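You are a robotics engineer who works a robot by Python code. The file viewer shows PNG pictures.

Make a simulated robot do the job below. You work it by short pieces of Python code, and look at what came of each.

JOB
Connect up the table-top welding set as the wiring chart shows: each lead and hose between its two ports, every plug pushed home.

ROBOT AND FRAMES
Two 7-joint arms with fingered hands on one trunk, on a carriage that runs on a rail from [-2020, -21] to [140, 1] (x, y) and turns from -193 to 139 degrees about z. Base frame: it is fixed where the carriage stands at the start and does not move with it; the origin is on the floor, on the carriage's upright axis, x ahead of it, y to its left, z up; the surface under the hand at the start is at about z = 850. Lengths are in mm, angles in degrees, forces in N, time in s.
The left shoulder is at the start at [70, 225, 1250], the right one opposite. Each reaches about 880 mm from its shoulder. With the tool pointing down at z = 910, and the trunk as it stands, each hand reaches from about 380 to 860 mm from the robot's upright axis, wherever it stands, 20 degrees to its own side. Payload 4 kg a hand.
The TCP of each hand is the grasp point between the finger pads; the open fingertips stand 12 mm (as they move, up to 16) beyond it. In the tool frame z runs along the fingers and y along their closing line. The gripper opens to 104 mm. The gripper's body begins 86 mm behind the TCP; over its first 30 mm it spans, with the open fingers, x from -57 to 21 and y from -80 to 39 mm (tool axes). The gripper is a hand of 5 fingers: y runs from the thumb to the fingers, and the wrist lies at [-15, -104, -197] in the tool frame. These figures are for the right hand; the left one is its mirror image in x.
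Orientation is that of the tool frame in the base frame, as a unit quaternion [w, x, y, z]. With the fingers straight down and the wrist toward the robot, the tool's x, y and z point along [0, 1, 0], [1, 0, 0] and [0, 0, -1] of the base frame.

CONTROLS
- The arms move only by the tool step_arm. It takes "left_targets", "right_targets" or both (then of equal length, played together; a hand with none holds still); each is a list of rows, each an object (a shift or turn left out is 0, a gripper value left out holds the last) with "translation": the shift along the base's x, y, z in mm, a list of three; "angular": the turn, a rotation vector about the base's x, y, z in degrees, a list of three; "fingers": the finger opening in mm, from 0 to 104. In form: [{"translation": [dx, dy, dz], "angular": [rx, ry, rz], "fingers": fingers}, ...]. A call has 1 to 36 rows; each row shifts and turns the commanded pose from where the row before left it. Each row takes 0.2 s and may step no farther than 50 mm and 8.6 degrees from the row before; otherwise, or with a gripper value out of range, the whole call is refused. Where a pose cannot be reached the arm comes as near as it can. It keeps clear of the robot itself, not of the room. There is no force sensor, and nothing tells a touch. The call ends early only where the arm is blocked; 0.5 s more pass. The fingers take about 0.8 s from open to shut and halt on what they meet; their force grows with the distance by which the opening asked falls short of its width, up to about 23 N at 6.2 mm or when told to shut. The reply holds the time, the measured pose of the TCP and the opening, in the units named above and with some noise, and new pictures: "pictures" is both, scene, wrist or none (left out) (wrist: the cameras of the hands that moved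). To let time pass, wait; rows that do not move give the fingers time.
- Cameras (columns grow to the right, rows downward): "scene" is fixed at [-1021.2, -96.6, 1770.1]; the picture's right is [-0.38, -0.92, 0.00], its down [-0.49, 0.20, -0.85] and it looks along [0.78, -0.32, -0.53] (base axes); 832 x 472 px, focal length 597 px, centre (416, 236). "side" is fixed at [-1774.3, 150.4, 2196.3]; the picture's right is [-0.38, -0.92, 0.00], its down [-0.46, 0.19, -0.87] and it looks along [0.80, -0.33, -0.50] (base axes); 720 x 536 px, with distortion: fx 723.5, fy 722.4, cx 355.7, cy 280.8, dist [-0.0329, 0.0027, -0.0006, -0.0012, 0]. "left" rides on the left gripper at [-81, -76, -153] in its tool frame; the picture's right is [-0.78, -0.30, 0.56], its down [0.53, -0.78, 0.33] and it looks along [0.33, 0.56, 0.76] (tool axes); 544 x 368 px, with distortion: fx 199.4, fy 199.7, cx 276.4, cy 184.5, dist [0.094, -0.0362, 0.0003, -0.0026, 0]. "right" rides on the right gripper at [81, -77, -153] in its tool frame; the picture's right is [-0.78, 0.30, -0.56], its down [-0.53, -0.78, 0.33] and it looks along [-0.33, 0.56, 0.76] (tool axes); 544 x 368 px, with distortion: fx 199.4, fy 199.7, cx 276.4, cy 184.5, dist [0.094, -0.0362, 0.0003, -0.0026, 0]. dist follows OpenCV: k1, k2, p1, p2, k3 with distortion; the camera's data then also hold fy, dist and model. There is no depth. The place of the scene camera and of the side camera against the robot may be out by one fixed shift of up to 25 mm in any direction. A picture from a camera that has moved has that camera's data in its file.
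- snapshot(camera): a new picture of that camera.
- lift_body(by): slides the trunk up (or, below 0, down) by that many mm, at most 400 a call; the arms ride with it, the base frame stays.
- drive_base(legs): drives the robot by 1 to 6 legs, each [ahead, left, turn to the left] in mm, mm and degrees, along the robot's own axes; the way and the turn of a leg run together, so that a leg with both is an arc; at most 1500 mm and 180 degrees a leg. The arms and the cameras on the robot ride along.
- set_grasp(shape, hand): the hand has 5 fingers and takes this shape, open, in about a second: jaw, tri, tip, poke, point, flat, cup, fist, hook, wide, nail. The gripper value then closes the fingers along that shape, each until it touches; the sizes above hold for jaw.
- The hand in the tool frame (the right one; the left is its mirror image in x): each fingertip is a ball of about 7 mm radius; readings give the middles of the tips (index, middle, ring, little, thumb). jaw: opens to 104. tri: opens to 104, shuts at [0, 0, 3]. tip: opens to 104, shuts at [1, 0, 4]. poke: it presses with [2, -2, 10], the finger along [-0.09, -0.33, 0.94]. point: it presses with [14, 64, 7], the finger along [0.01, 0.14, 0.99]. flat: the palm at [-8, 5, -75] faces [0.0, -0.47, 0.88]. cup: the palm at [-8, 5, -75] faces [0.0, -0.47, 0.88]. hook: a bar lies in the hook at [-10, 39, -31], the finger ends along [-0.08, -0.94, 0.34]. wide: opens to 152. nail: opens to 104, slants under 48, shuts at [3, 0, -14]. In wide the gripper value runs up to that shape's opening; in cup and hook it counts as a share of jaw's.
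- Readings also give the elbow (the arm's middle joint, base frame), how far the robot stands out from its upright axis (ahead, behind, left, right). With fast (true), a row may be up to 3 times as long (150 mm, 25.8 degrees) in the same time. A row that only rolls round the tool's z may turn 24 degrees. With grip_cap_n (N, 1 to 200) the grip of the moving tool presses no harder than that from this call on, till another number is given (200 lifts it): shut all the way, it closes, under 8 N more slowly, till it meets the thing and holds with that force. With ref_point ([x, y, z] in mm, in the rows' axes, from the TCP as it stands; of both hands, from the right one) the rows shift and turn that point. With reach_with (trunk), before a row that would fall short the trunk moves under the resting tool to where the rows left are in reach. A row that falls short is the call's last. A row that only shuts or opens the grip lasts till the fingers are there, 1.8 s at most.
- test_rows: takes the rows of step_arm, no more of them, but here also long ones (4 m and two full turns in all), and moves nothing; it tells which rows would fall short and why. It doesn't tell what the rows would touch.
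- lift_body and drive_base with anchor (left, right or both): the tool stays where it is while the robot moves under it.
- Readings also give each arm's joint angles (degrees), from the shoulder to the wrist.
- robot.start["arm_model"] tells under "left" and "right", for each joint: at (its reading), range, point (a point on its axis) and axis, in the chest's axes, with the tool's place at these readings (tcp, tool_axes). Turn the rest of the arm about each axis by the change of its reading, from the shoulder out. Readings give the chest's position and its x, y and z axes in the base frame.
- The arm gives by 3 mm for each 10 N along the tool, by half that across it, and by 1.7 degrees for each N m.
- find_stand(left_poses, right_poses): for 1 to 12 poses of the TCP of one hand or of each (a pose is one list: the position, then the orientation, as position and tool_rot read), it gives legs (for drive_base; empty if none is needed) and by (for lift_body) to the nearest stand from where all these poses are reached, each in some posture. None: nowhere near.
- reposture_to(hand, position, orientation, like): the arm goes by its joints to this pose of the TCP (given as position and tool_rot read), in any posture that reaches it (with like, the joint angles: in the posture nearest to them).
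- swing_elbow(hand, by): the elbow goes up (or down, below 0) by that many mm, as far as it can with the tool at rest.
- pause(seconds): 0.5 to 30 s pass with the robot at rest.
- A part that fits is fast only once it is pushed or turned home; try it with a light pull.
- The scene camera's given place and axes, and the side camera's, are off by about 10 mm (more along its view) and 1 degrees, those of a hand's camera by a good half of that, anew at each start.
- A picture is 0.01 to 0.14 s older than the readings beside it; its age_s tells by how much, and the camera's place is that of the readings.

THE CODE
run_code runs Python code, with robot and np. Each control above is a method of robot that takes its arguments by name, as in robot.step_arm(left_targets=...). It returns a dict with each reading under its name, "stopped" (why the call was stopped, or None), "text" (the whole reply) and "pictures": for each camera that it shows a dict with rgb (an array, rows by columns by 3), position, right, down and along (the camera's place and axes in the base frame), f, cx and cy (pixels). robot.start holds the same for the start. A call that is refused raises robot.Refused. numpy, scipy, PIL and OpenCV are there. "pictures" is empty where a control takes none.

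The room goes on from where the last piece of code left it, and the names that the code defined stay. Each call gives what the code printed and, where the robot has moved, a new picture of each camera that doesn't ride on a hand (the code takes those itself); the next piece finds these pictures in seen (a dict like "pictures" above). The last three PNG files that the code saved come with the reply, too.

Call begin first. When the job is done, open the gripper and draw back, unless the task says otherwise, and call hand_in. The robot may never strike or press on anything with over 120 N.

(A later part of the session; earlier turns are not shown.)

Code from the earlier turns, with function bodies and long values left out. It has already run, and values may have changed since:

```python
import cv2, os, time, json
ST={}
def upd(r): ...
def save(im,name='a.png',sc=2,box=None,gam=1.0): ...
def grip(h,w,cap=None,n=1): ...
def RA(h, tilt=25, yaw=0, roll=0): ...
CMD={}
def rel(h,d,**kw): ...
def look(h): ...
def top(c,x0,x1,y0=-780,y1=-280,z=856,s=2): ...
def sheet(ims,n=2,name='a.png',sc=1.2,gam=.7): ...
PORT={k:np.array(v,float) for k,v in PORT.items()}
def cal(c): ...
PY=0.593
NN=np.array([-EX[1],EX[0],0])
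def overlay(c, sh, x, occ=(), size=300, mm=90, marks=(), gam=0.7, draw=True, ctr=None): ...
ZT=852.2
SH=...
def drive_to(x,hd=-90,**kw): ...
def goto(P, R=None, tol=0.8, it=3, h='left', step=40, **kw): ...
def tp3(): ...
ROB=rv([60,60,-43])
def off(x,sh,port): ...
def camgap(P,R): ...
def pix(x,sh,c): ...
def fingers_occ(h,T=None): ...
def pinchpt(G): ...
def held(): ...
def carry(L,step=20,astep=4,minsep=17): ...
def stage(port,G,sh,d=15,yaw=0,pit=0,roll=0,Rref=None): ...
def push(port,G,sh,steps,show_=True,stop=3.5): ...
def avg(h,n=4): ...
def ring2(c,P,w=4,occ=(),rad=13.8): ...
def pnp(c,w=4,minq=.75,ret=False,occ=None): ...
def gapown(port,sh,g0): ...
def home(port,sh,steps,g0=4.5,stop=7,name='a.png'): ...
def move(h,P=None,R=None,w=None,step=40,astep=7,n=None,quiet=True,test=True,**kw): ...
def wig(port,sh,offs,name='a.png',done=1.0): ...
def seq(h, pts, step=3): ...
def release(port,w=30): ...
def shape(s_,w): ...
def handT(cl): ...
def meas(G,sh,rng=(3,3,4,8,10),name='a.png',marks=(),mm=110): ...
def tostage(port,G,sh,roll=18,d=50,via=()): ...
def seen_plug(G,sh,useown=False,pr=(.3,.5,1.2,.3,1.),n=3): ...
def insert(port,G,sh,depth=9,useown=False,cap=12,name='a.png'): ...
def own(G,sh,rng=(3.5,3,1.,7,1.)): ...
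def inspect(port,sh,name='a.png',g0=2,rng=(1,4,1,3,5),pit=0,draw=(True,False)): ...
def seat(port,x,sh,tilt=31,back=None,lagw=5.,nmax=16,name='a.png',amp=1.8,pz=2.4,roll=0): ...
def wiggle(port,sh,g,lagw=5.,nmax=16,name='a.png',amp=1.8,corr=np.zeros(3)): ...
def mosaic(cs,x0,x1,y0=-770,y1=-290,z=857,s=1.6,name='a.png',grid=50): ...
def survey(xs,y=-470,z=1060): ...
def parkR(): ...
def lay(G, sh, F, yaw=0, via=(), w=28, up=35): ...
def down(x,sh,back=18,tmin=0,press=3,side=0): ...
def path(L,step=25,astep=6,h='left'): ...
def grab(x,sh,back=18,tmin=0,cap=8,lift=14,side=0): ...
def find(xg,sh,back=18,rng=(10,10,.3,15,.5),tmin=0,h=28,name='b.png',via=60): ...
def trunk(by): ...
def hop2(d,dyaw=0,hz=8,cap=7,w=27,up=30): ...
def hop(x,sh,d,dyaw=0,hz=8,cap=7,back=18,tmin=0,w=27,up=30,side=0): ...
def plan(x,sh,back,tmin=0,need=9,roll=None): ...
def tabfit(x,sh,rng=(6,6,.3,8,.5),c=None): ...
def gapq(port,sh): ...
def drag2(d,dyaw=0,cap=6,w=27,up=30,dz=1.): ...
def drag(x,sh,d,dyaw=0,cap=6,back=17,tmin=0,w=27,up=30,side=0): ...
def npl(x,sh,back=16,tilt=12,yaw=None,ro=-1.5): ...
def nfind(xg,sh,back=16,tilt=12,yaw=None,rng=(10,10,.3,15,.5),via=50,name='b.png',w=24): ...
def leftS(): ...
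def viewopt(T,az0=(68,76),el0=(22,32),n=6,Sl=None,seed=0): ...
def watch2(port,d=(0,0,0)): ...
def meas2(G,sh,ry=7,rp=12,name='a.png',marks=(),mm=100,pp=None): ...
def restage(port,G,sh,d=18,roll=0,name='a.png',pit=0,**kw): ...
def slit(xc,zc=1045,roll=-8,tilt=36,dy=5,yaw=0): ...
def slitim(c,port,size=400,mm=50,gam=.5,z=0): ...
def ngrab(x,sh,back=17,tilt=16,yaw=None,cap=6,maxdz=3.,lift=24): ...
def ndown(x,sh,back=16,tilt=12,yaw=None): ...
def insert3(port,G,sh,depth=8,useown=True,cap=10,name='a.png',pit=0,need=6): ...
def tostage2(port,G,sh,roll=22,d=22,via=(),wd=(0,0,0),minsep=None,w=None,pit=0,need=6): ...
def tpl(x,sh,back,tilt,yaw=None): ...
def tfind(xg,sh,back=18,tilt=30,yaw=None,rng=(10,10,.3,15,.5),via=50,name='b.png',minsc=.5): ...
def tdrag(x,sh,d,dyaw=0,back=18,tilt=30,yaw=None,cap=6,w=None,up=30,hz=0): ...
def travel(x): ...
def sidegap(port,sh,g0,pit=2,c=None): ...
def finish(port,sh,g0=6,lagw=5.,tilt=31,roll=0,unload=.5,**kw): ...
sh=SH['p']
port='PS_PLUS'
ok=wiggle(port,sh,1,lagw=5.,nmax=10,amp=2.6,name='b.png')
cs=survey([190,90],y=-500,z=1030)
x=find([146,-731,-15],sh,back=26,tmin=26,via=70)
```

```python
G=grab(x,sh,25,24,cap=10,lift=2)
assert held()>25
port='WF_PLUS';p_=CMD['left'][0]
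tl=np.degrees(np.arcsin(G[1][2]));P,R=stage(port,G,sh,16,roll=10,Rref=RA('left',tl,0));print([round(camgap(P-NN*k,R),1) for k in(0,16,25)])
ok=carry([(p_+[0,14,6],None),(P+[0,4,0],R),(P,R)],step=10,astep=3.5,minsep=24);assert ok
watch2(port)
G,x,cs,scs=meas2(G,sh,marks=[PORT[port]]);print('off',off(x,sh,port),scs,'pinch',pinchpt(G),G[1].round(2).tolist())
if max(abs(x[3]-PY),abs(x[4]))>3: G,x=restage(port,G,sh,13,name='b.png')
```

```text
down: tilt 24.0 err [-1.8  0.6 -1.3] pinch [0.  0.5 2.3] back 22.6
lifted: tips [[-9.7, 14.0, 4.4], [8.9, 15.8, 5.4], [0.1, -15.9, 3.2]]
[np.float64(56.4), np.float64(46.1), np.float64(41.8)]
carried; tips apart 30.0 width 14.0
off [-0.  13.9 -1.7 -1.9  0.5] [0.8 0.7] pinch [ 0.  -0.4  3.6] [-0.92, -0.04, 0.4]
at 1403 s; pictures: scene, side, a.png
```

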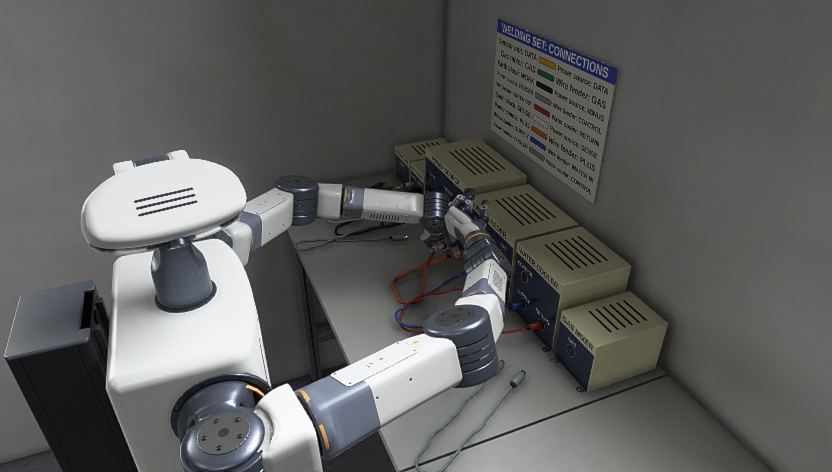

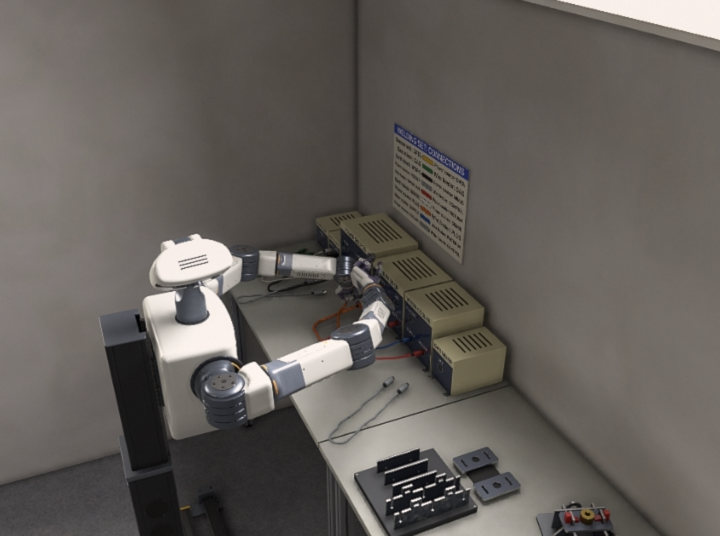

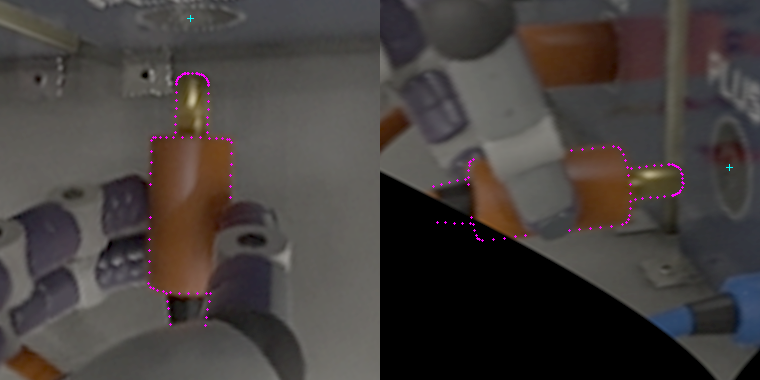

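```python
r_=insert3(port,G,sh,depth=9,useown=True,cap=12,name='c.png');print(r_)
g,x,c,q=sidegap(port,sh,9,1);print(g,x[4],q)
if g<10: x=finish(port,sh,g0=g,back=25,amp=2.6,nmax=30,unload=1.,lagw=5.5)
```

```text
off [ 1.   8.7  0.6  0.  -0.2] by readings [0.8 8.7 1.1] [0.8 0.8] 31.6
 off [ 0.8  3.6 -0.2  0.  -0.4] by readings [0.7 3.9 0.2] [0.8 0.8] 31.6
 off [-0.7  3.9  0.1 -1.  -0.2] by readings [-0.4  3.7  0.3] [0.7 0.8] 31.0
 off [-1.1  4.8 -0.1 -1.5 -0. ] by readings [-0.2  4.7  1. ] [0.7 0.8] 31.0
 off [ 0.5  4.4 -1.2 -0.8 -0.4] by readings [ 0.9  4.3 -0.8] [0.7 0.8] 31.0
  in 1.9 lag -0.9 apart 31.0;  in 3.6 lag 0.4 apart 31.0;  in 5.1 lag 1.4 apart 31.0;  in 8.0 lag 1.0 apart 30.8;  in 7.1 lag 3.9 apart 30.8;  in 9.0 lag 2.0 apart 29.8;
(np.float64(9.042951759308766), np.float64(1.9570482406912344))
9.800000000000004 1.0 0.7877810597419739
WF_PLUS gap 8.7 off [ 0.7  8.7 -0.9] [-2.3  4.2] [0.8 0.9]
gap,lag [(9.0, 1.7), (6.5, 3.1), (6.2, 5.4), (6.2, 4.7), (6.2, 4.9), (5.7, 5.9), (5.3, 4.9), (5.3, 5.6), (4.7, 5.6), (4.7, 5.3), (4.5, 5.2), (4.5, 5.5), (4.2, 5.6), (3.5, 5.0), (4.0, 4.6), (3.5, 6.0), (3.5, 5.2), (2.7, 5.8), (2.7, 5.0), (2.5, 5.9), (2.0, 4.8), (1.5, 5.2), (1.2, 4.6), (0.5, 5.3), (-0.8, 4.7), (-0.8, 4.7), (-1.0, 6.4)] apart 28.6
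seated True
WF_PLUS gap -1.1 off [ 0.1 -1.1  0. ] [0.2 1.2] [0.8 0.9]
at 1455 s; pictures: scene, side, c.png, b.png, a.png
```

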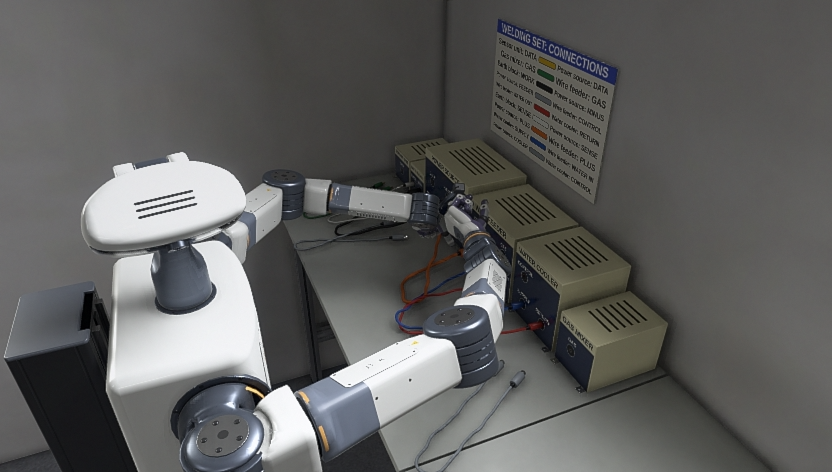

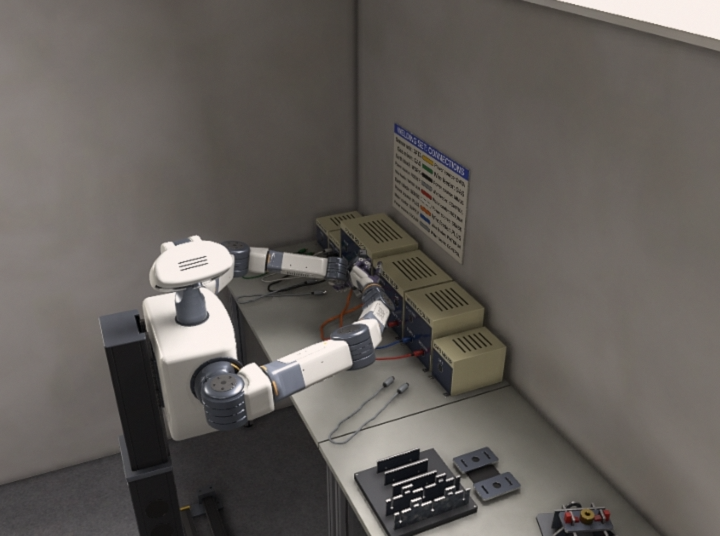

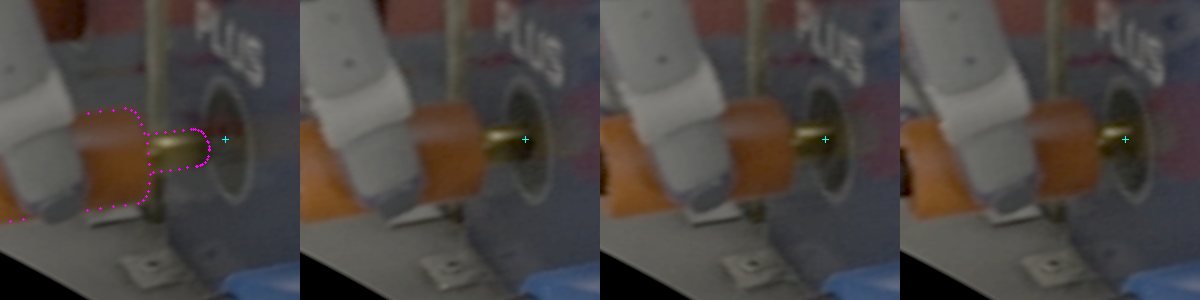

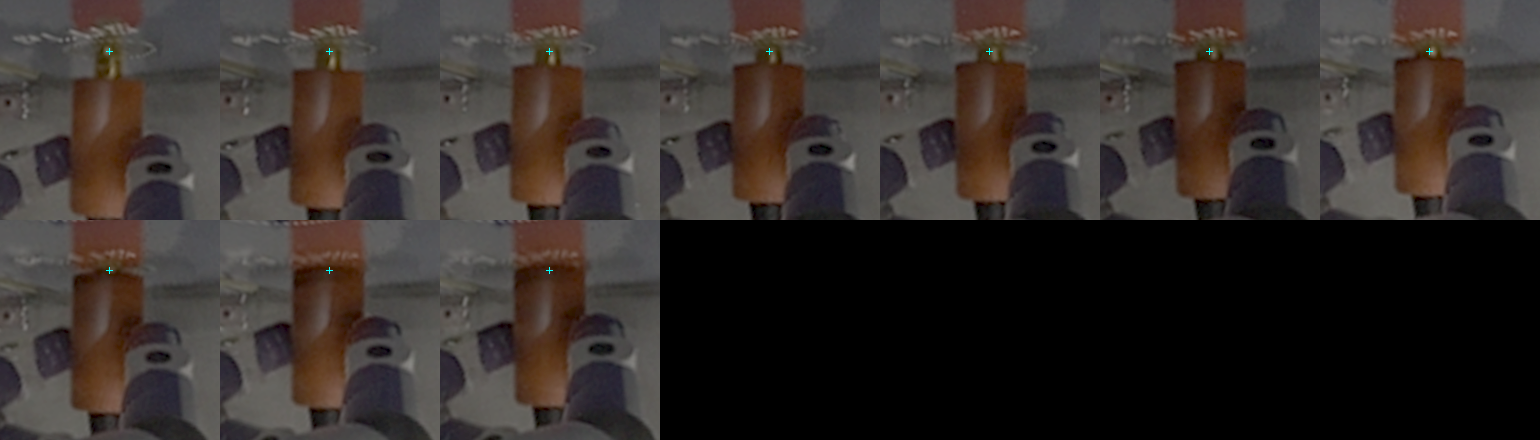

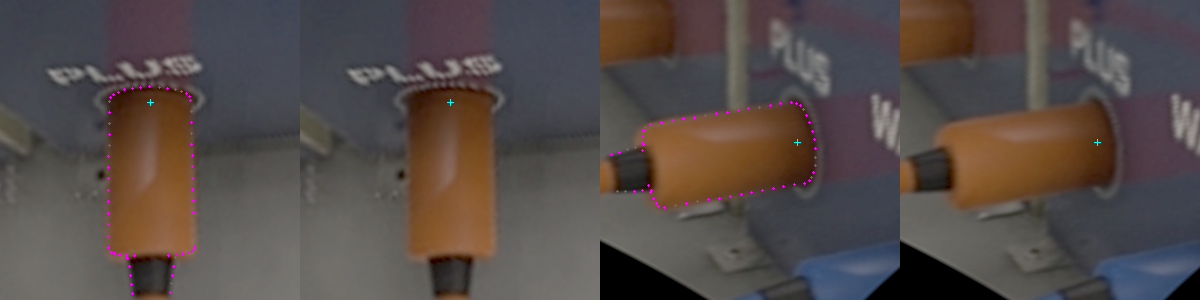

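```python
travel(-60);sh=SH['g'];shape('tri',29)
def findg(xg,sh,back=21,tmin=22,rng=(10,10,.3,15,.5),via=60,name='b.png',minsc=.42):
    xg=np.array([xg[0],xg[1],ZT+sh[0],xg[2],0.]);t_,y_,P,R=plan(xg,sh,back,tmin,15)
    if via: move('left',P+[0,10,via],R,step=30,astep=6)
    move('left',P+[0,0,30]+R[:,1]*22,R,step=20)
    c=pnp(avg('left',5));x,c,sc_=tabfit(xg,sh,rng,c);t_,y_,P,R=plan(x,sh,back,tmin)
    print('plug',x,sc_,'tilt',t_,'yaw',round(y_,1),'rings',c.get('nring'))
    if name: save(overlay(c,sh,x,(),400,130),name,1)
    if sc_[0]<minsc: raise RuntimeError('poor fit')
    return x
x=findg([418,-618,0],sh)
```

```text
None [-258.5 -558.8 1199.5] [95.9, 35.0, -103.1, 120.0, -45.6, -39.9, 53.6] [-730.1, -356.1, 1212.8]
drive None [-73.5, -1.5, -90.8] [ 360.9 -569.2 1078.6] [ -11.9 -557.  1200.3]
plug [ 417.  -618.8  861.6    1.8   -0. ] [0.8] tilt 22.0 yaw 1.8 rings 3
at 1473 s; pictures: scene, side, b.png
```

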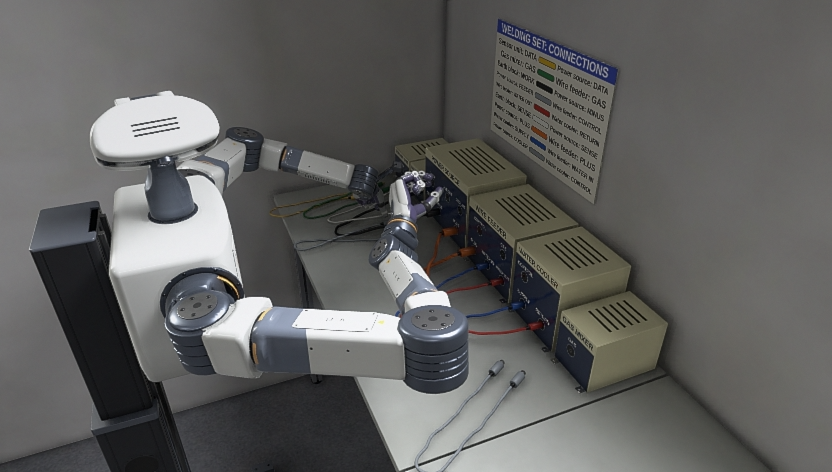

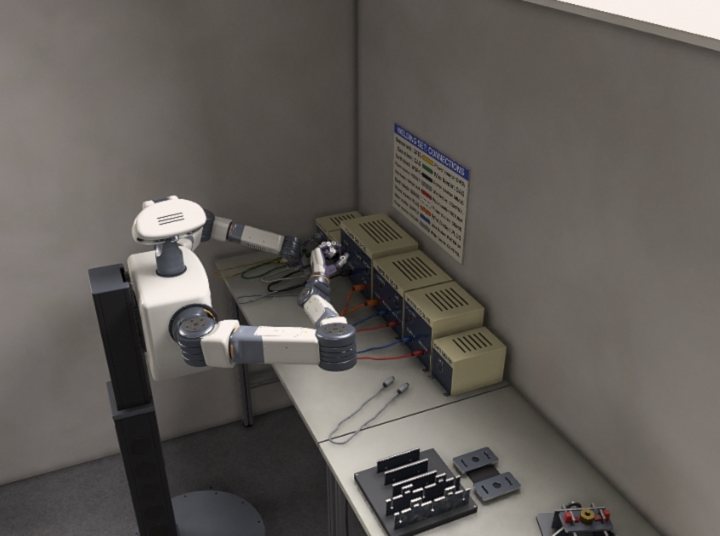

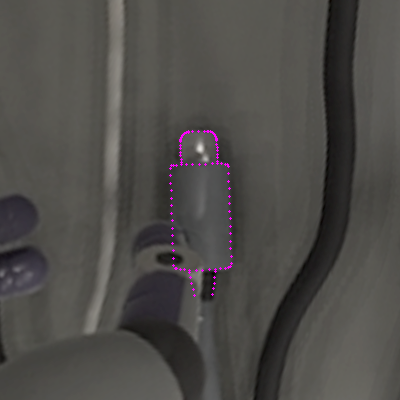

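```python
G=grab(x,sh,21,23,cap=11,lift=20)
assert held()>24
ok=carry([([400,-590,930],None),([345,-585,965],RA('left',23,-12,-2))],step=14,astep=4,minsep=23);assert ok
drive_to(-300);print(held())
port='WF_CONTROL'
G,x=tostage2(port,G,sh,roll=8,d=22,minsep=23)
if max(abs(x[3]-PY),abs(x[4]))>2.5: G,x=restage(port,G,sh,14,name='b.png')
```

```text
down: tilt 23.0 err [ 0.9 -0.6  1.1] pinch [ 0.  -3.8  5.3] back 17.9
lifted: tips [[-9.0, 13.0, 4.1], [8.8, 16.4, 3.9], [0.2, -13.2, 3.1]]
carried; tips apart 26.2 width 12.5
drive None [-292.0, -3.2, -91.2] [ 122.6 -589.6  962.9] [-234.8 -561.7 1200.3]
25.5
gaps [np.float64(60.9), np.float64(38.9), np.float64(30.9), np.float64(28.4)]
carried; tips apart 25.5 width 12.5
off [-2.1 22.8  1.4 -3.6 -0.2] [0.7 0.7] pinch [0.  1.4 6.7] [-0.91, -0.04, 0.41] [2, 1] 25.5
gaps [np.float64(55.7), np.float64(41.7), np.float64(32.7)] tilt 24.0
off [ 0.2 14.5 -1.9 -0.2 -0.3] [0.7 0.6] pinch [0.  0.7 6.3] [-0.91, -0.04, 0.41] [2, 1] 25.5
at 1489 s; pictures: scene, side, a.png, b.png
```

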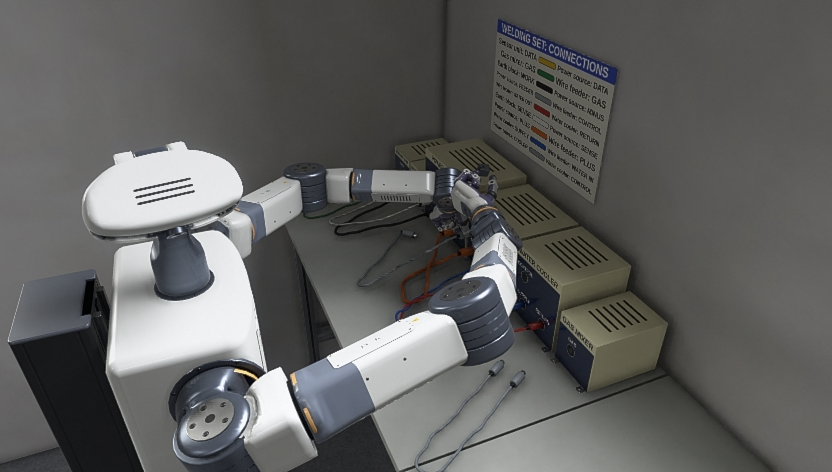

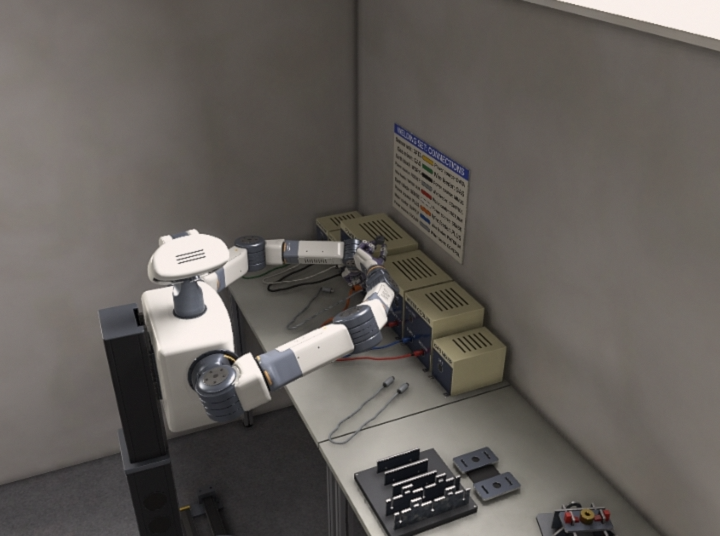

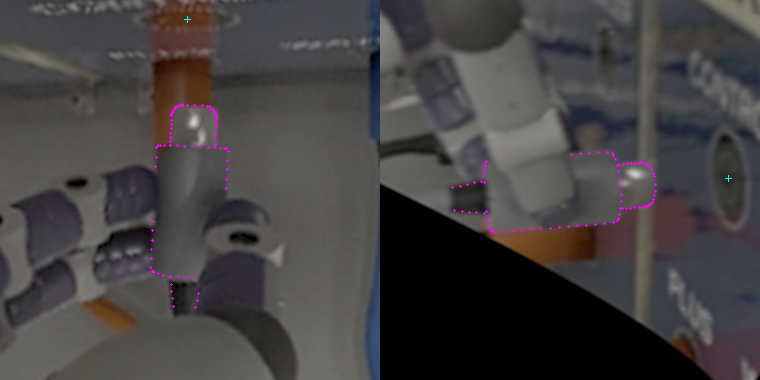

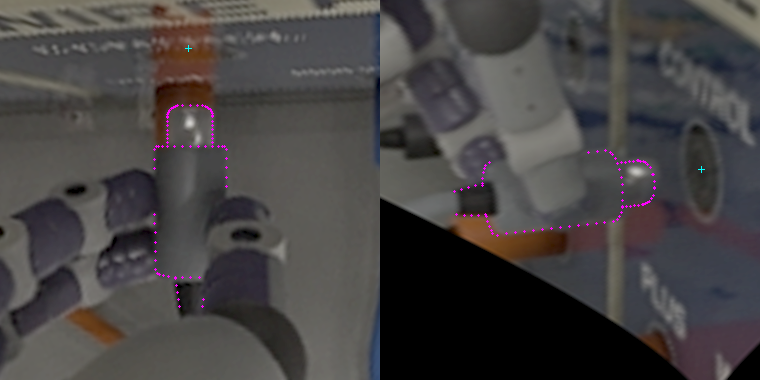

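```python
r_=insert3(port,G,sh,depth=6,useown=True,cap=12);print(r_)
g,x,c,q=sidegap(port,sh,5,1);print(g,x[4],q)
save(overlay(c,sh,x,fingers_occ('left'),400,80,[PORT[port]],gam=.55),'b.png',1)
```

```text
off [-0.2 10.4  2.   3.2 -1.1] by readings [-1.5 10.2  0.7] [0.4 0.6] 25.5
 off [-0.8  2.9 -0.9  0.2 -2.2] by readings [-0.2  2.6 -1.4] [0.7 0.7] 25.5
 off [ 3.2  3.1 -2.8 -0.3 -1.6] by readings [ 3.   3.6 -0.5] [0.3 0.6] 25.5
 off [ 0.7  4.5  0.7 -0.4 -0.7] by readings [-0.9  4.8  2.9] [0.6 0.5] 25.5
 off [-6.5  3.1  1.3 -1.5 -2.3] by readings [-5.4  3.8  1.1] [0.6 0.7] 25.8
  in 1.4 lag -0.4 apart 9.2;
(np.float64(1.433654775418658), np.float64(-0.43365477541865793))
6.099999999999972 -0.5 0.4558732211589813
at 1493 s; pictures: scene, side, a.png, b.png
```

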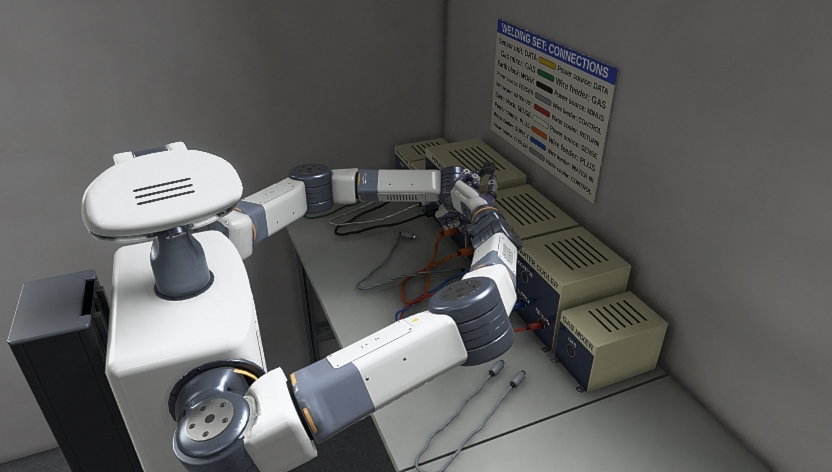

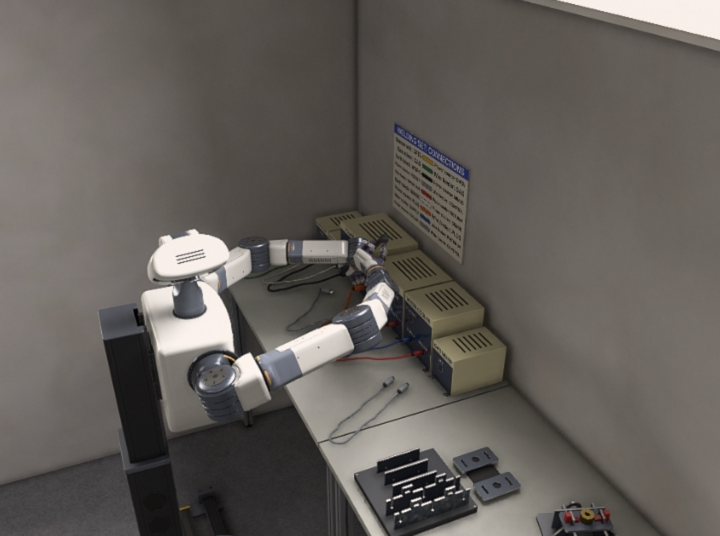

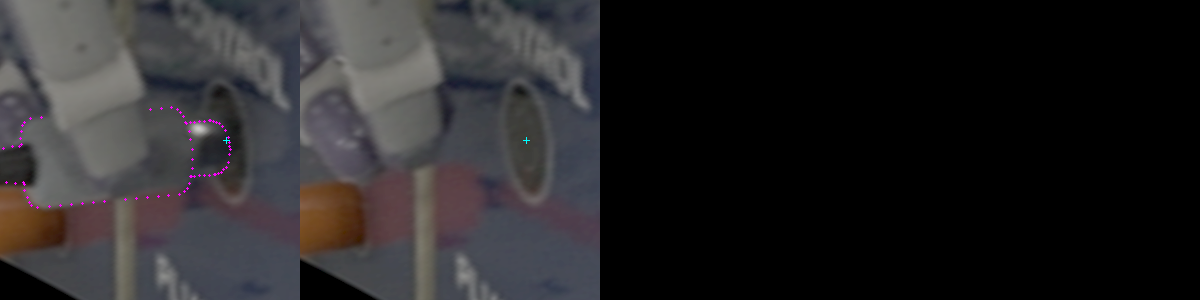

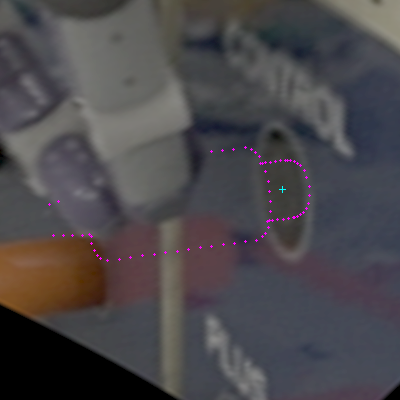

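```python
grip('left',29,cap=200);rel('left',[0,60,15],step=15)
move('right',CMD['right'][0]+[-70,50,0]);move('right',[ST['robot x, y, heading'][0]+50,-560,1200],ROB)
cs=survey([260,150],y=-500,z=1030)
mosaic(cs,-60,420,s=2.1,y1=-300,name='b.png')
```

```text
at 1502 s; pictures: scene, side, b.png
```

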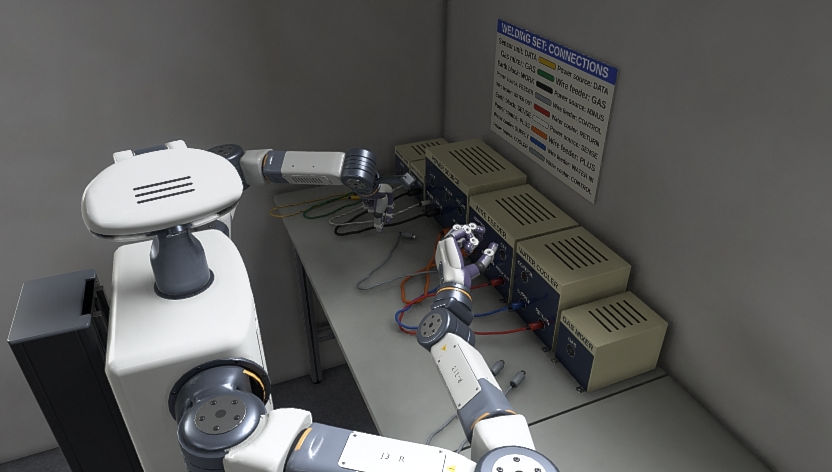

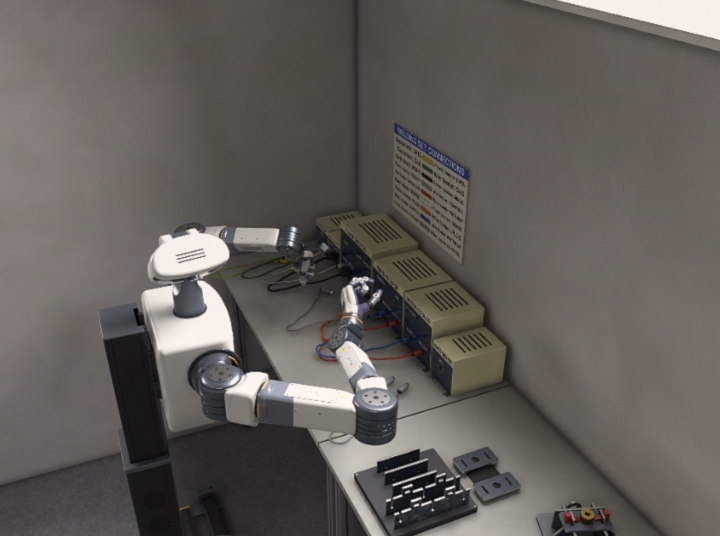

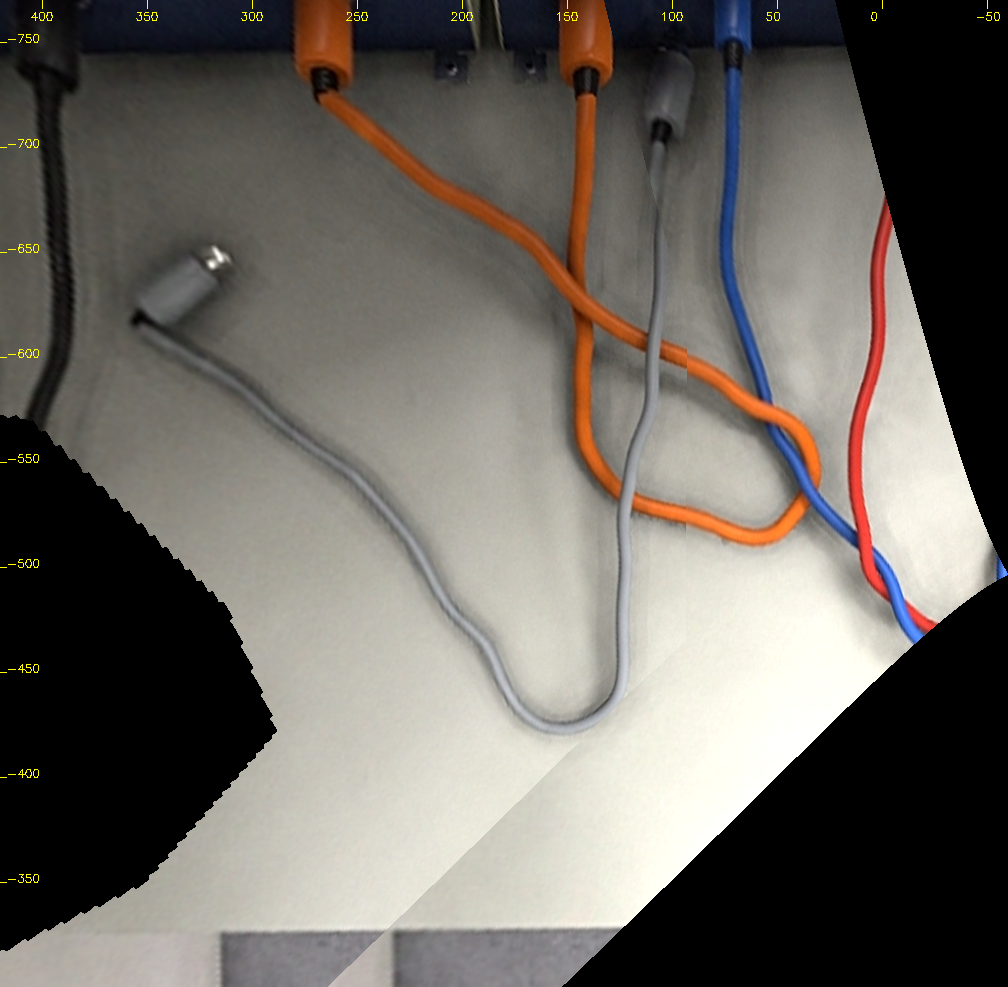

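```python
xD=np.array([322,-643,-50.])
shape('tip',22)
vs=[]
for X_ in(250,150,100):
    move('left',[X_,-520,930],RA('left',0,-35));vs.append(pnp(avg('left',3)))
def cablex(c,y,x0,x1,z=857):
    im=top(c,x0,x1,y-3,y+3,z,4).astype(float).mean(0);xs=x1-np.arange(len(im))/4
    return xs,im
ims=[]
for c in vs:
    im=top(c,60,170,-640,-500,857,4);im=(255*(im/255.)**.7).astype(np.uint8)
    for xx in range(70,170,10): cv2.line(im,((170-xx)*4,0),((170-xx)*4,8),(255,255,0));cv2.putText(im,str(xx),((170-xx)*4-10,18),0,.33,(255,255,0))
    for yy in range(-630,-500,20): cv2.putText(im,'_'+str(yy),(0,(yy+640)*4),0,.33,(255,255,0))
    ims.append(im);print(c['position'])
sheet(ims,3,'a.png',1,gam=1)
```

```text
[ 134.9 -539.  1076.5]
[  36.6 -542.8 1077.4]
[ -11.3 -543.1 1077.1]
at 1508 s; pictures: scene, side, a.png
```

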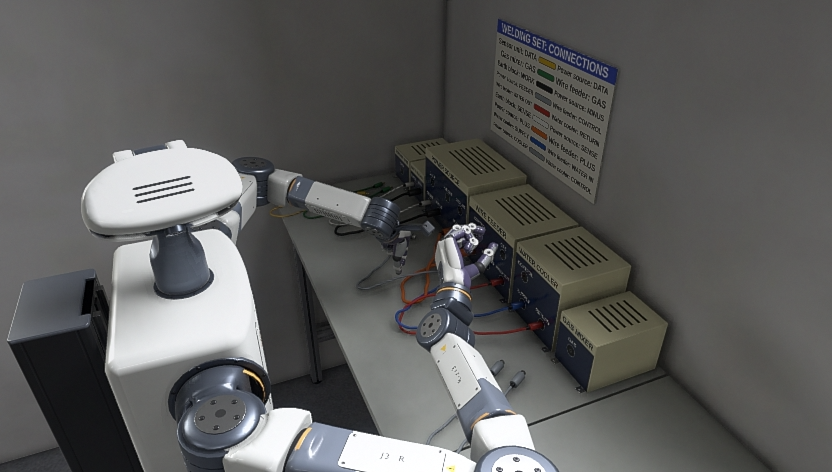

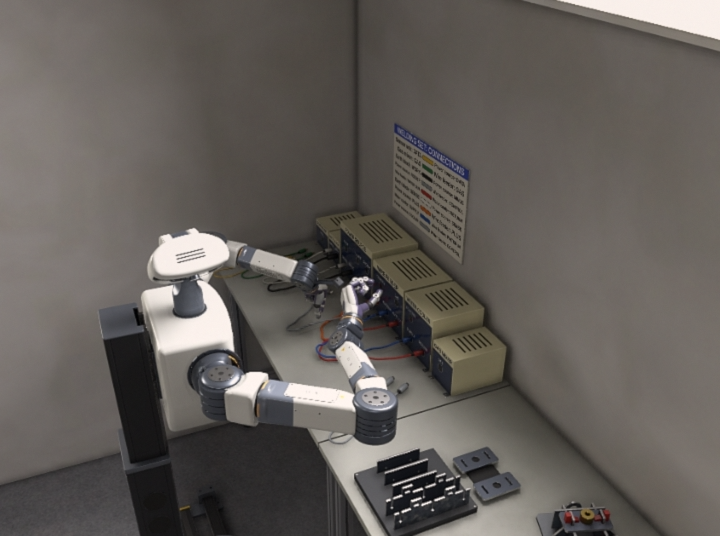

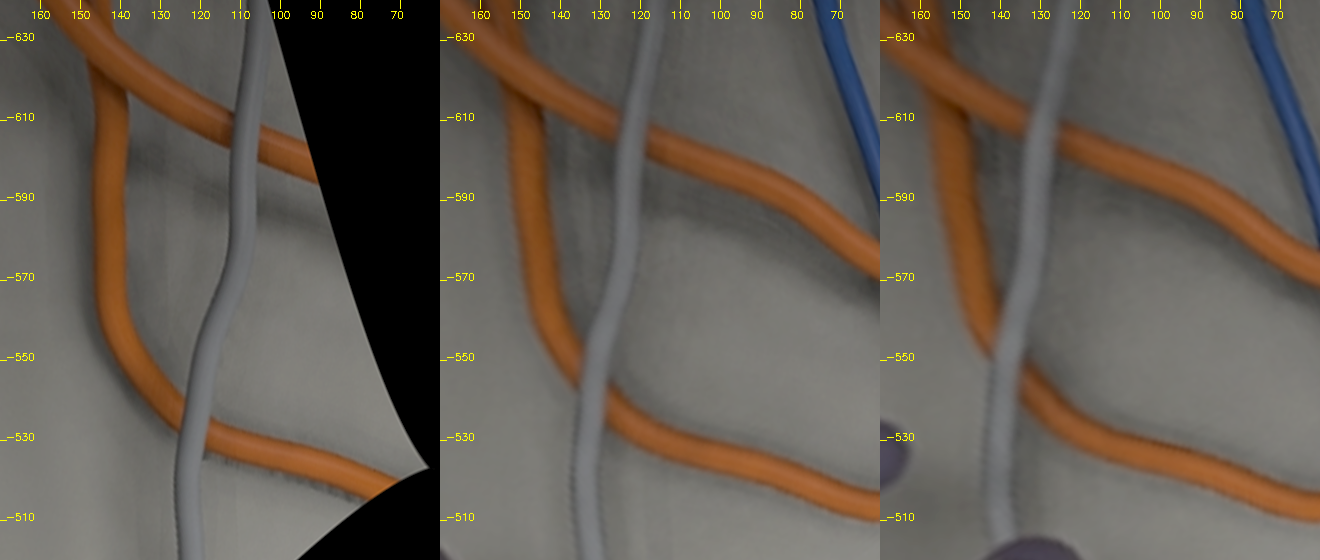

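```python
grip('left',18,cap=200)
R=RA('left',12,-8,-2);Q=np.array([113.7,-572,885.]);P=Q-R@np.array([0,-.5,2.5])
move('left',P+[0,5,45],R);goto(P+[0,0,14],R,step=15,it=2)
c=pnp(look('left'));im0=overlay(c,sh,np.r_[Q,0,0],(),400,110,[Q],draw=False,ctr=Q)
goto(P,R,step=7,it=2)
c=pnp(look('left'));im1=overlay(c,sh,np.r_[Q,0,0],(),400,110,[Q],draw=False,ctr=Q)
grip('left',0,cap=6,n=2);print(tp3(),held())
rel('left',[0,25,25],step=10);print(tp3(),held())
c=pnp(look('left'));im2=overlay(c,sh,np.r_[Q,0,0],(),400,330,[],draw=False,ctr=Q+[0,-50,0])
sheet([im0,im1,im2],3,'a.png',1,gam=1)
```

```text
[[-1.2, 8.8, 4.5], [8.6, -4.5, -50.4], [0.1, -9.5, 4.6]] 18.3
[[-1.9, 8.8, 6.5], [8.9, -2.9, -58.7], [0.7, -8.3, 5.5]] 17.1
at 1517 s; pictures: scene, side, a.png
```

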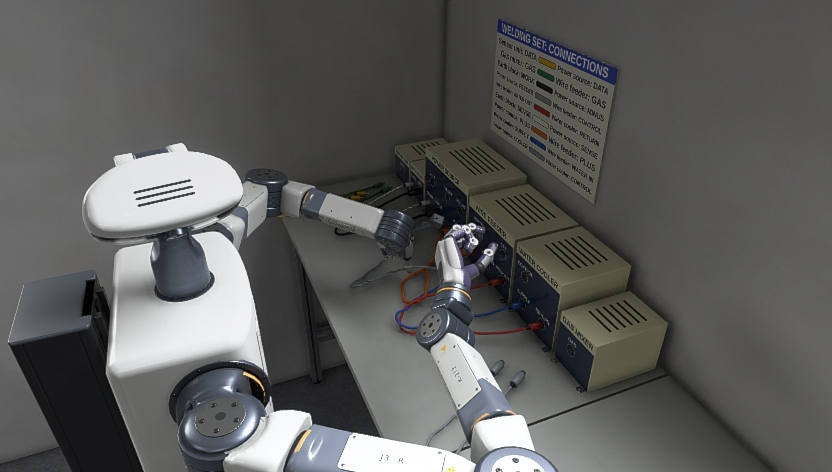

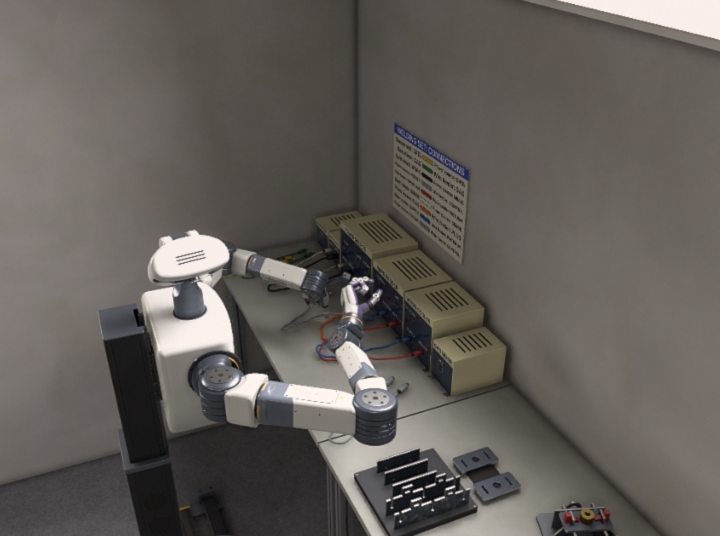

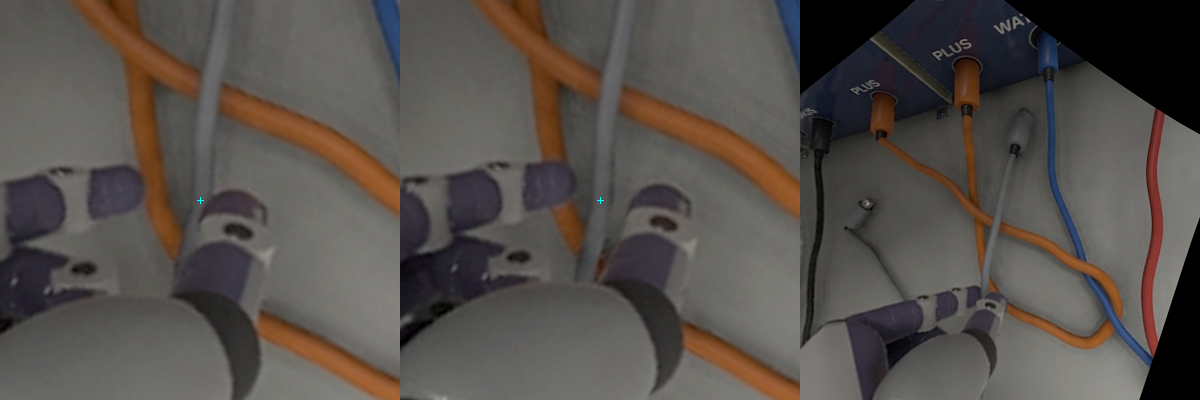

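```python
R=CMD['left'][1]
move('left',[116,-545,990],R,step=12);print(held())
move('left',[120,-520,1070],R,step=12);print(held())
ims=[cal(look('left'))['rgb']]
if held()>14:
    move('left',[200,-490,1070],R,step=12);print(held());upd(robot.pause(seconds=1.))
    ims.append(cal(look('left'))['rgb'])
sheet(ims,2,'a.png',1.3,gam=.7)
```

```text
17.1
17.1
17.1
at 1526 s; pictures: scene, side, a.png
```

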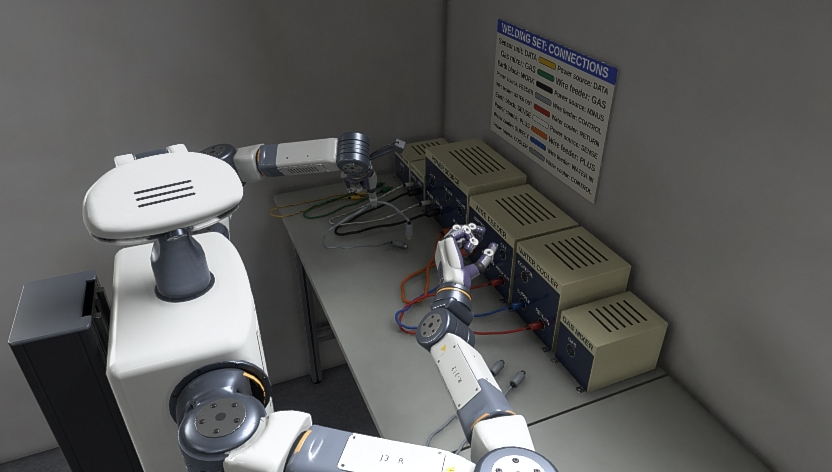

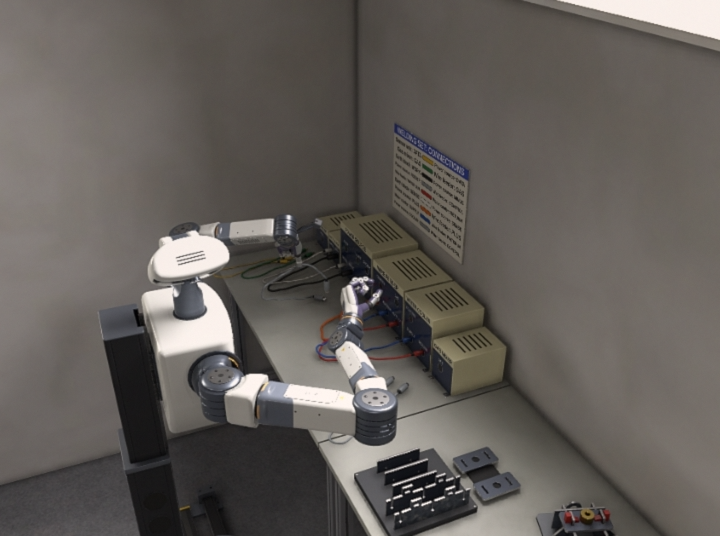

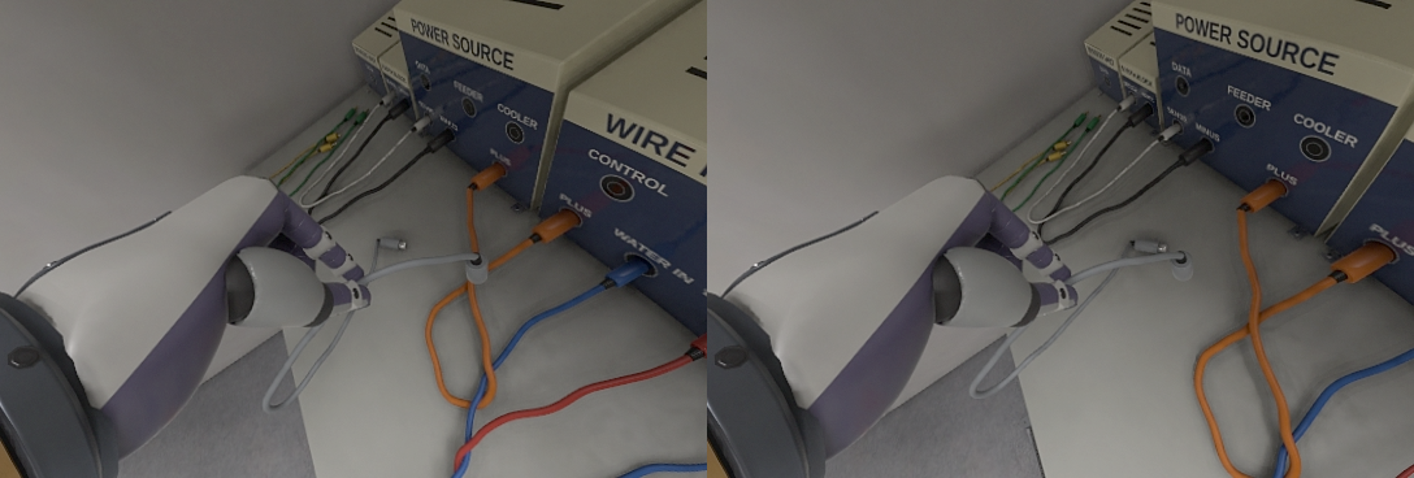

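```python
for p_ in([205,-495,985],[205,-480,935],[205,-455,890],[205,-445,868]):
    move('left',p_,R,step=12)
print(held());grip('left',22,cap=200);rel('left',[0,0,40],step=15)
cs=survey([370,260],y=-470,z=1010)
mosaic(cs,40,440,s=2.1,y1=-290,name='b.png')
```

```text
17.1
at 1538 s; pictures: scene, side, b.png
```

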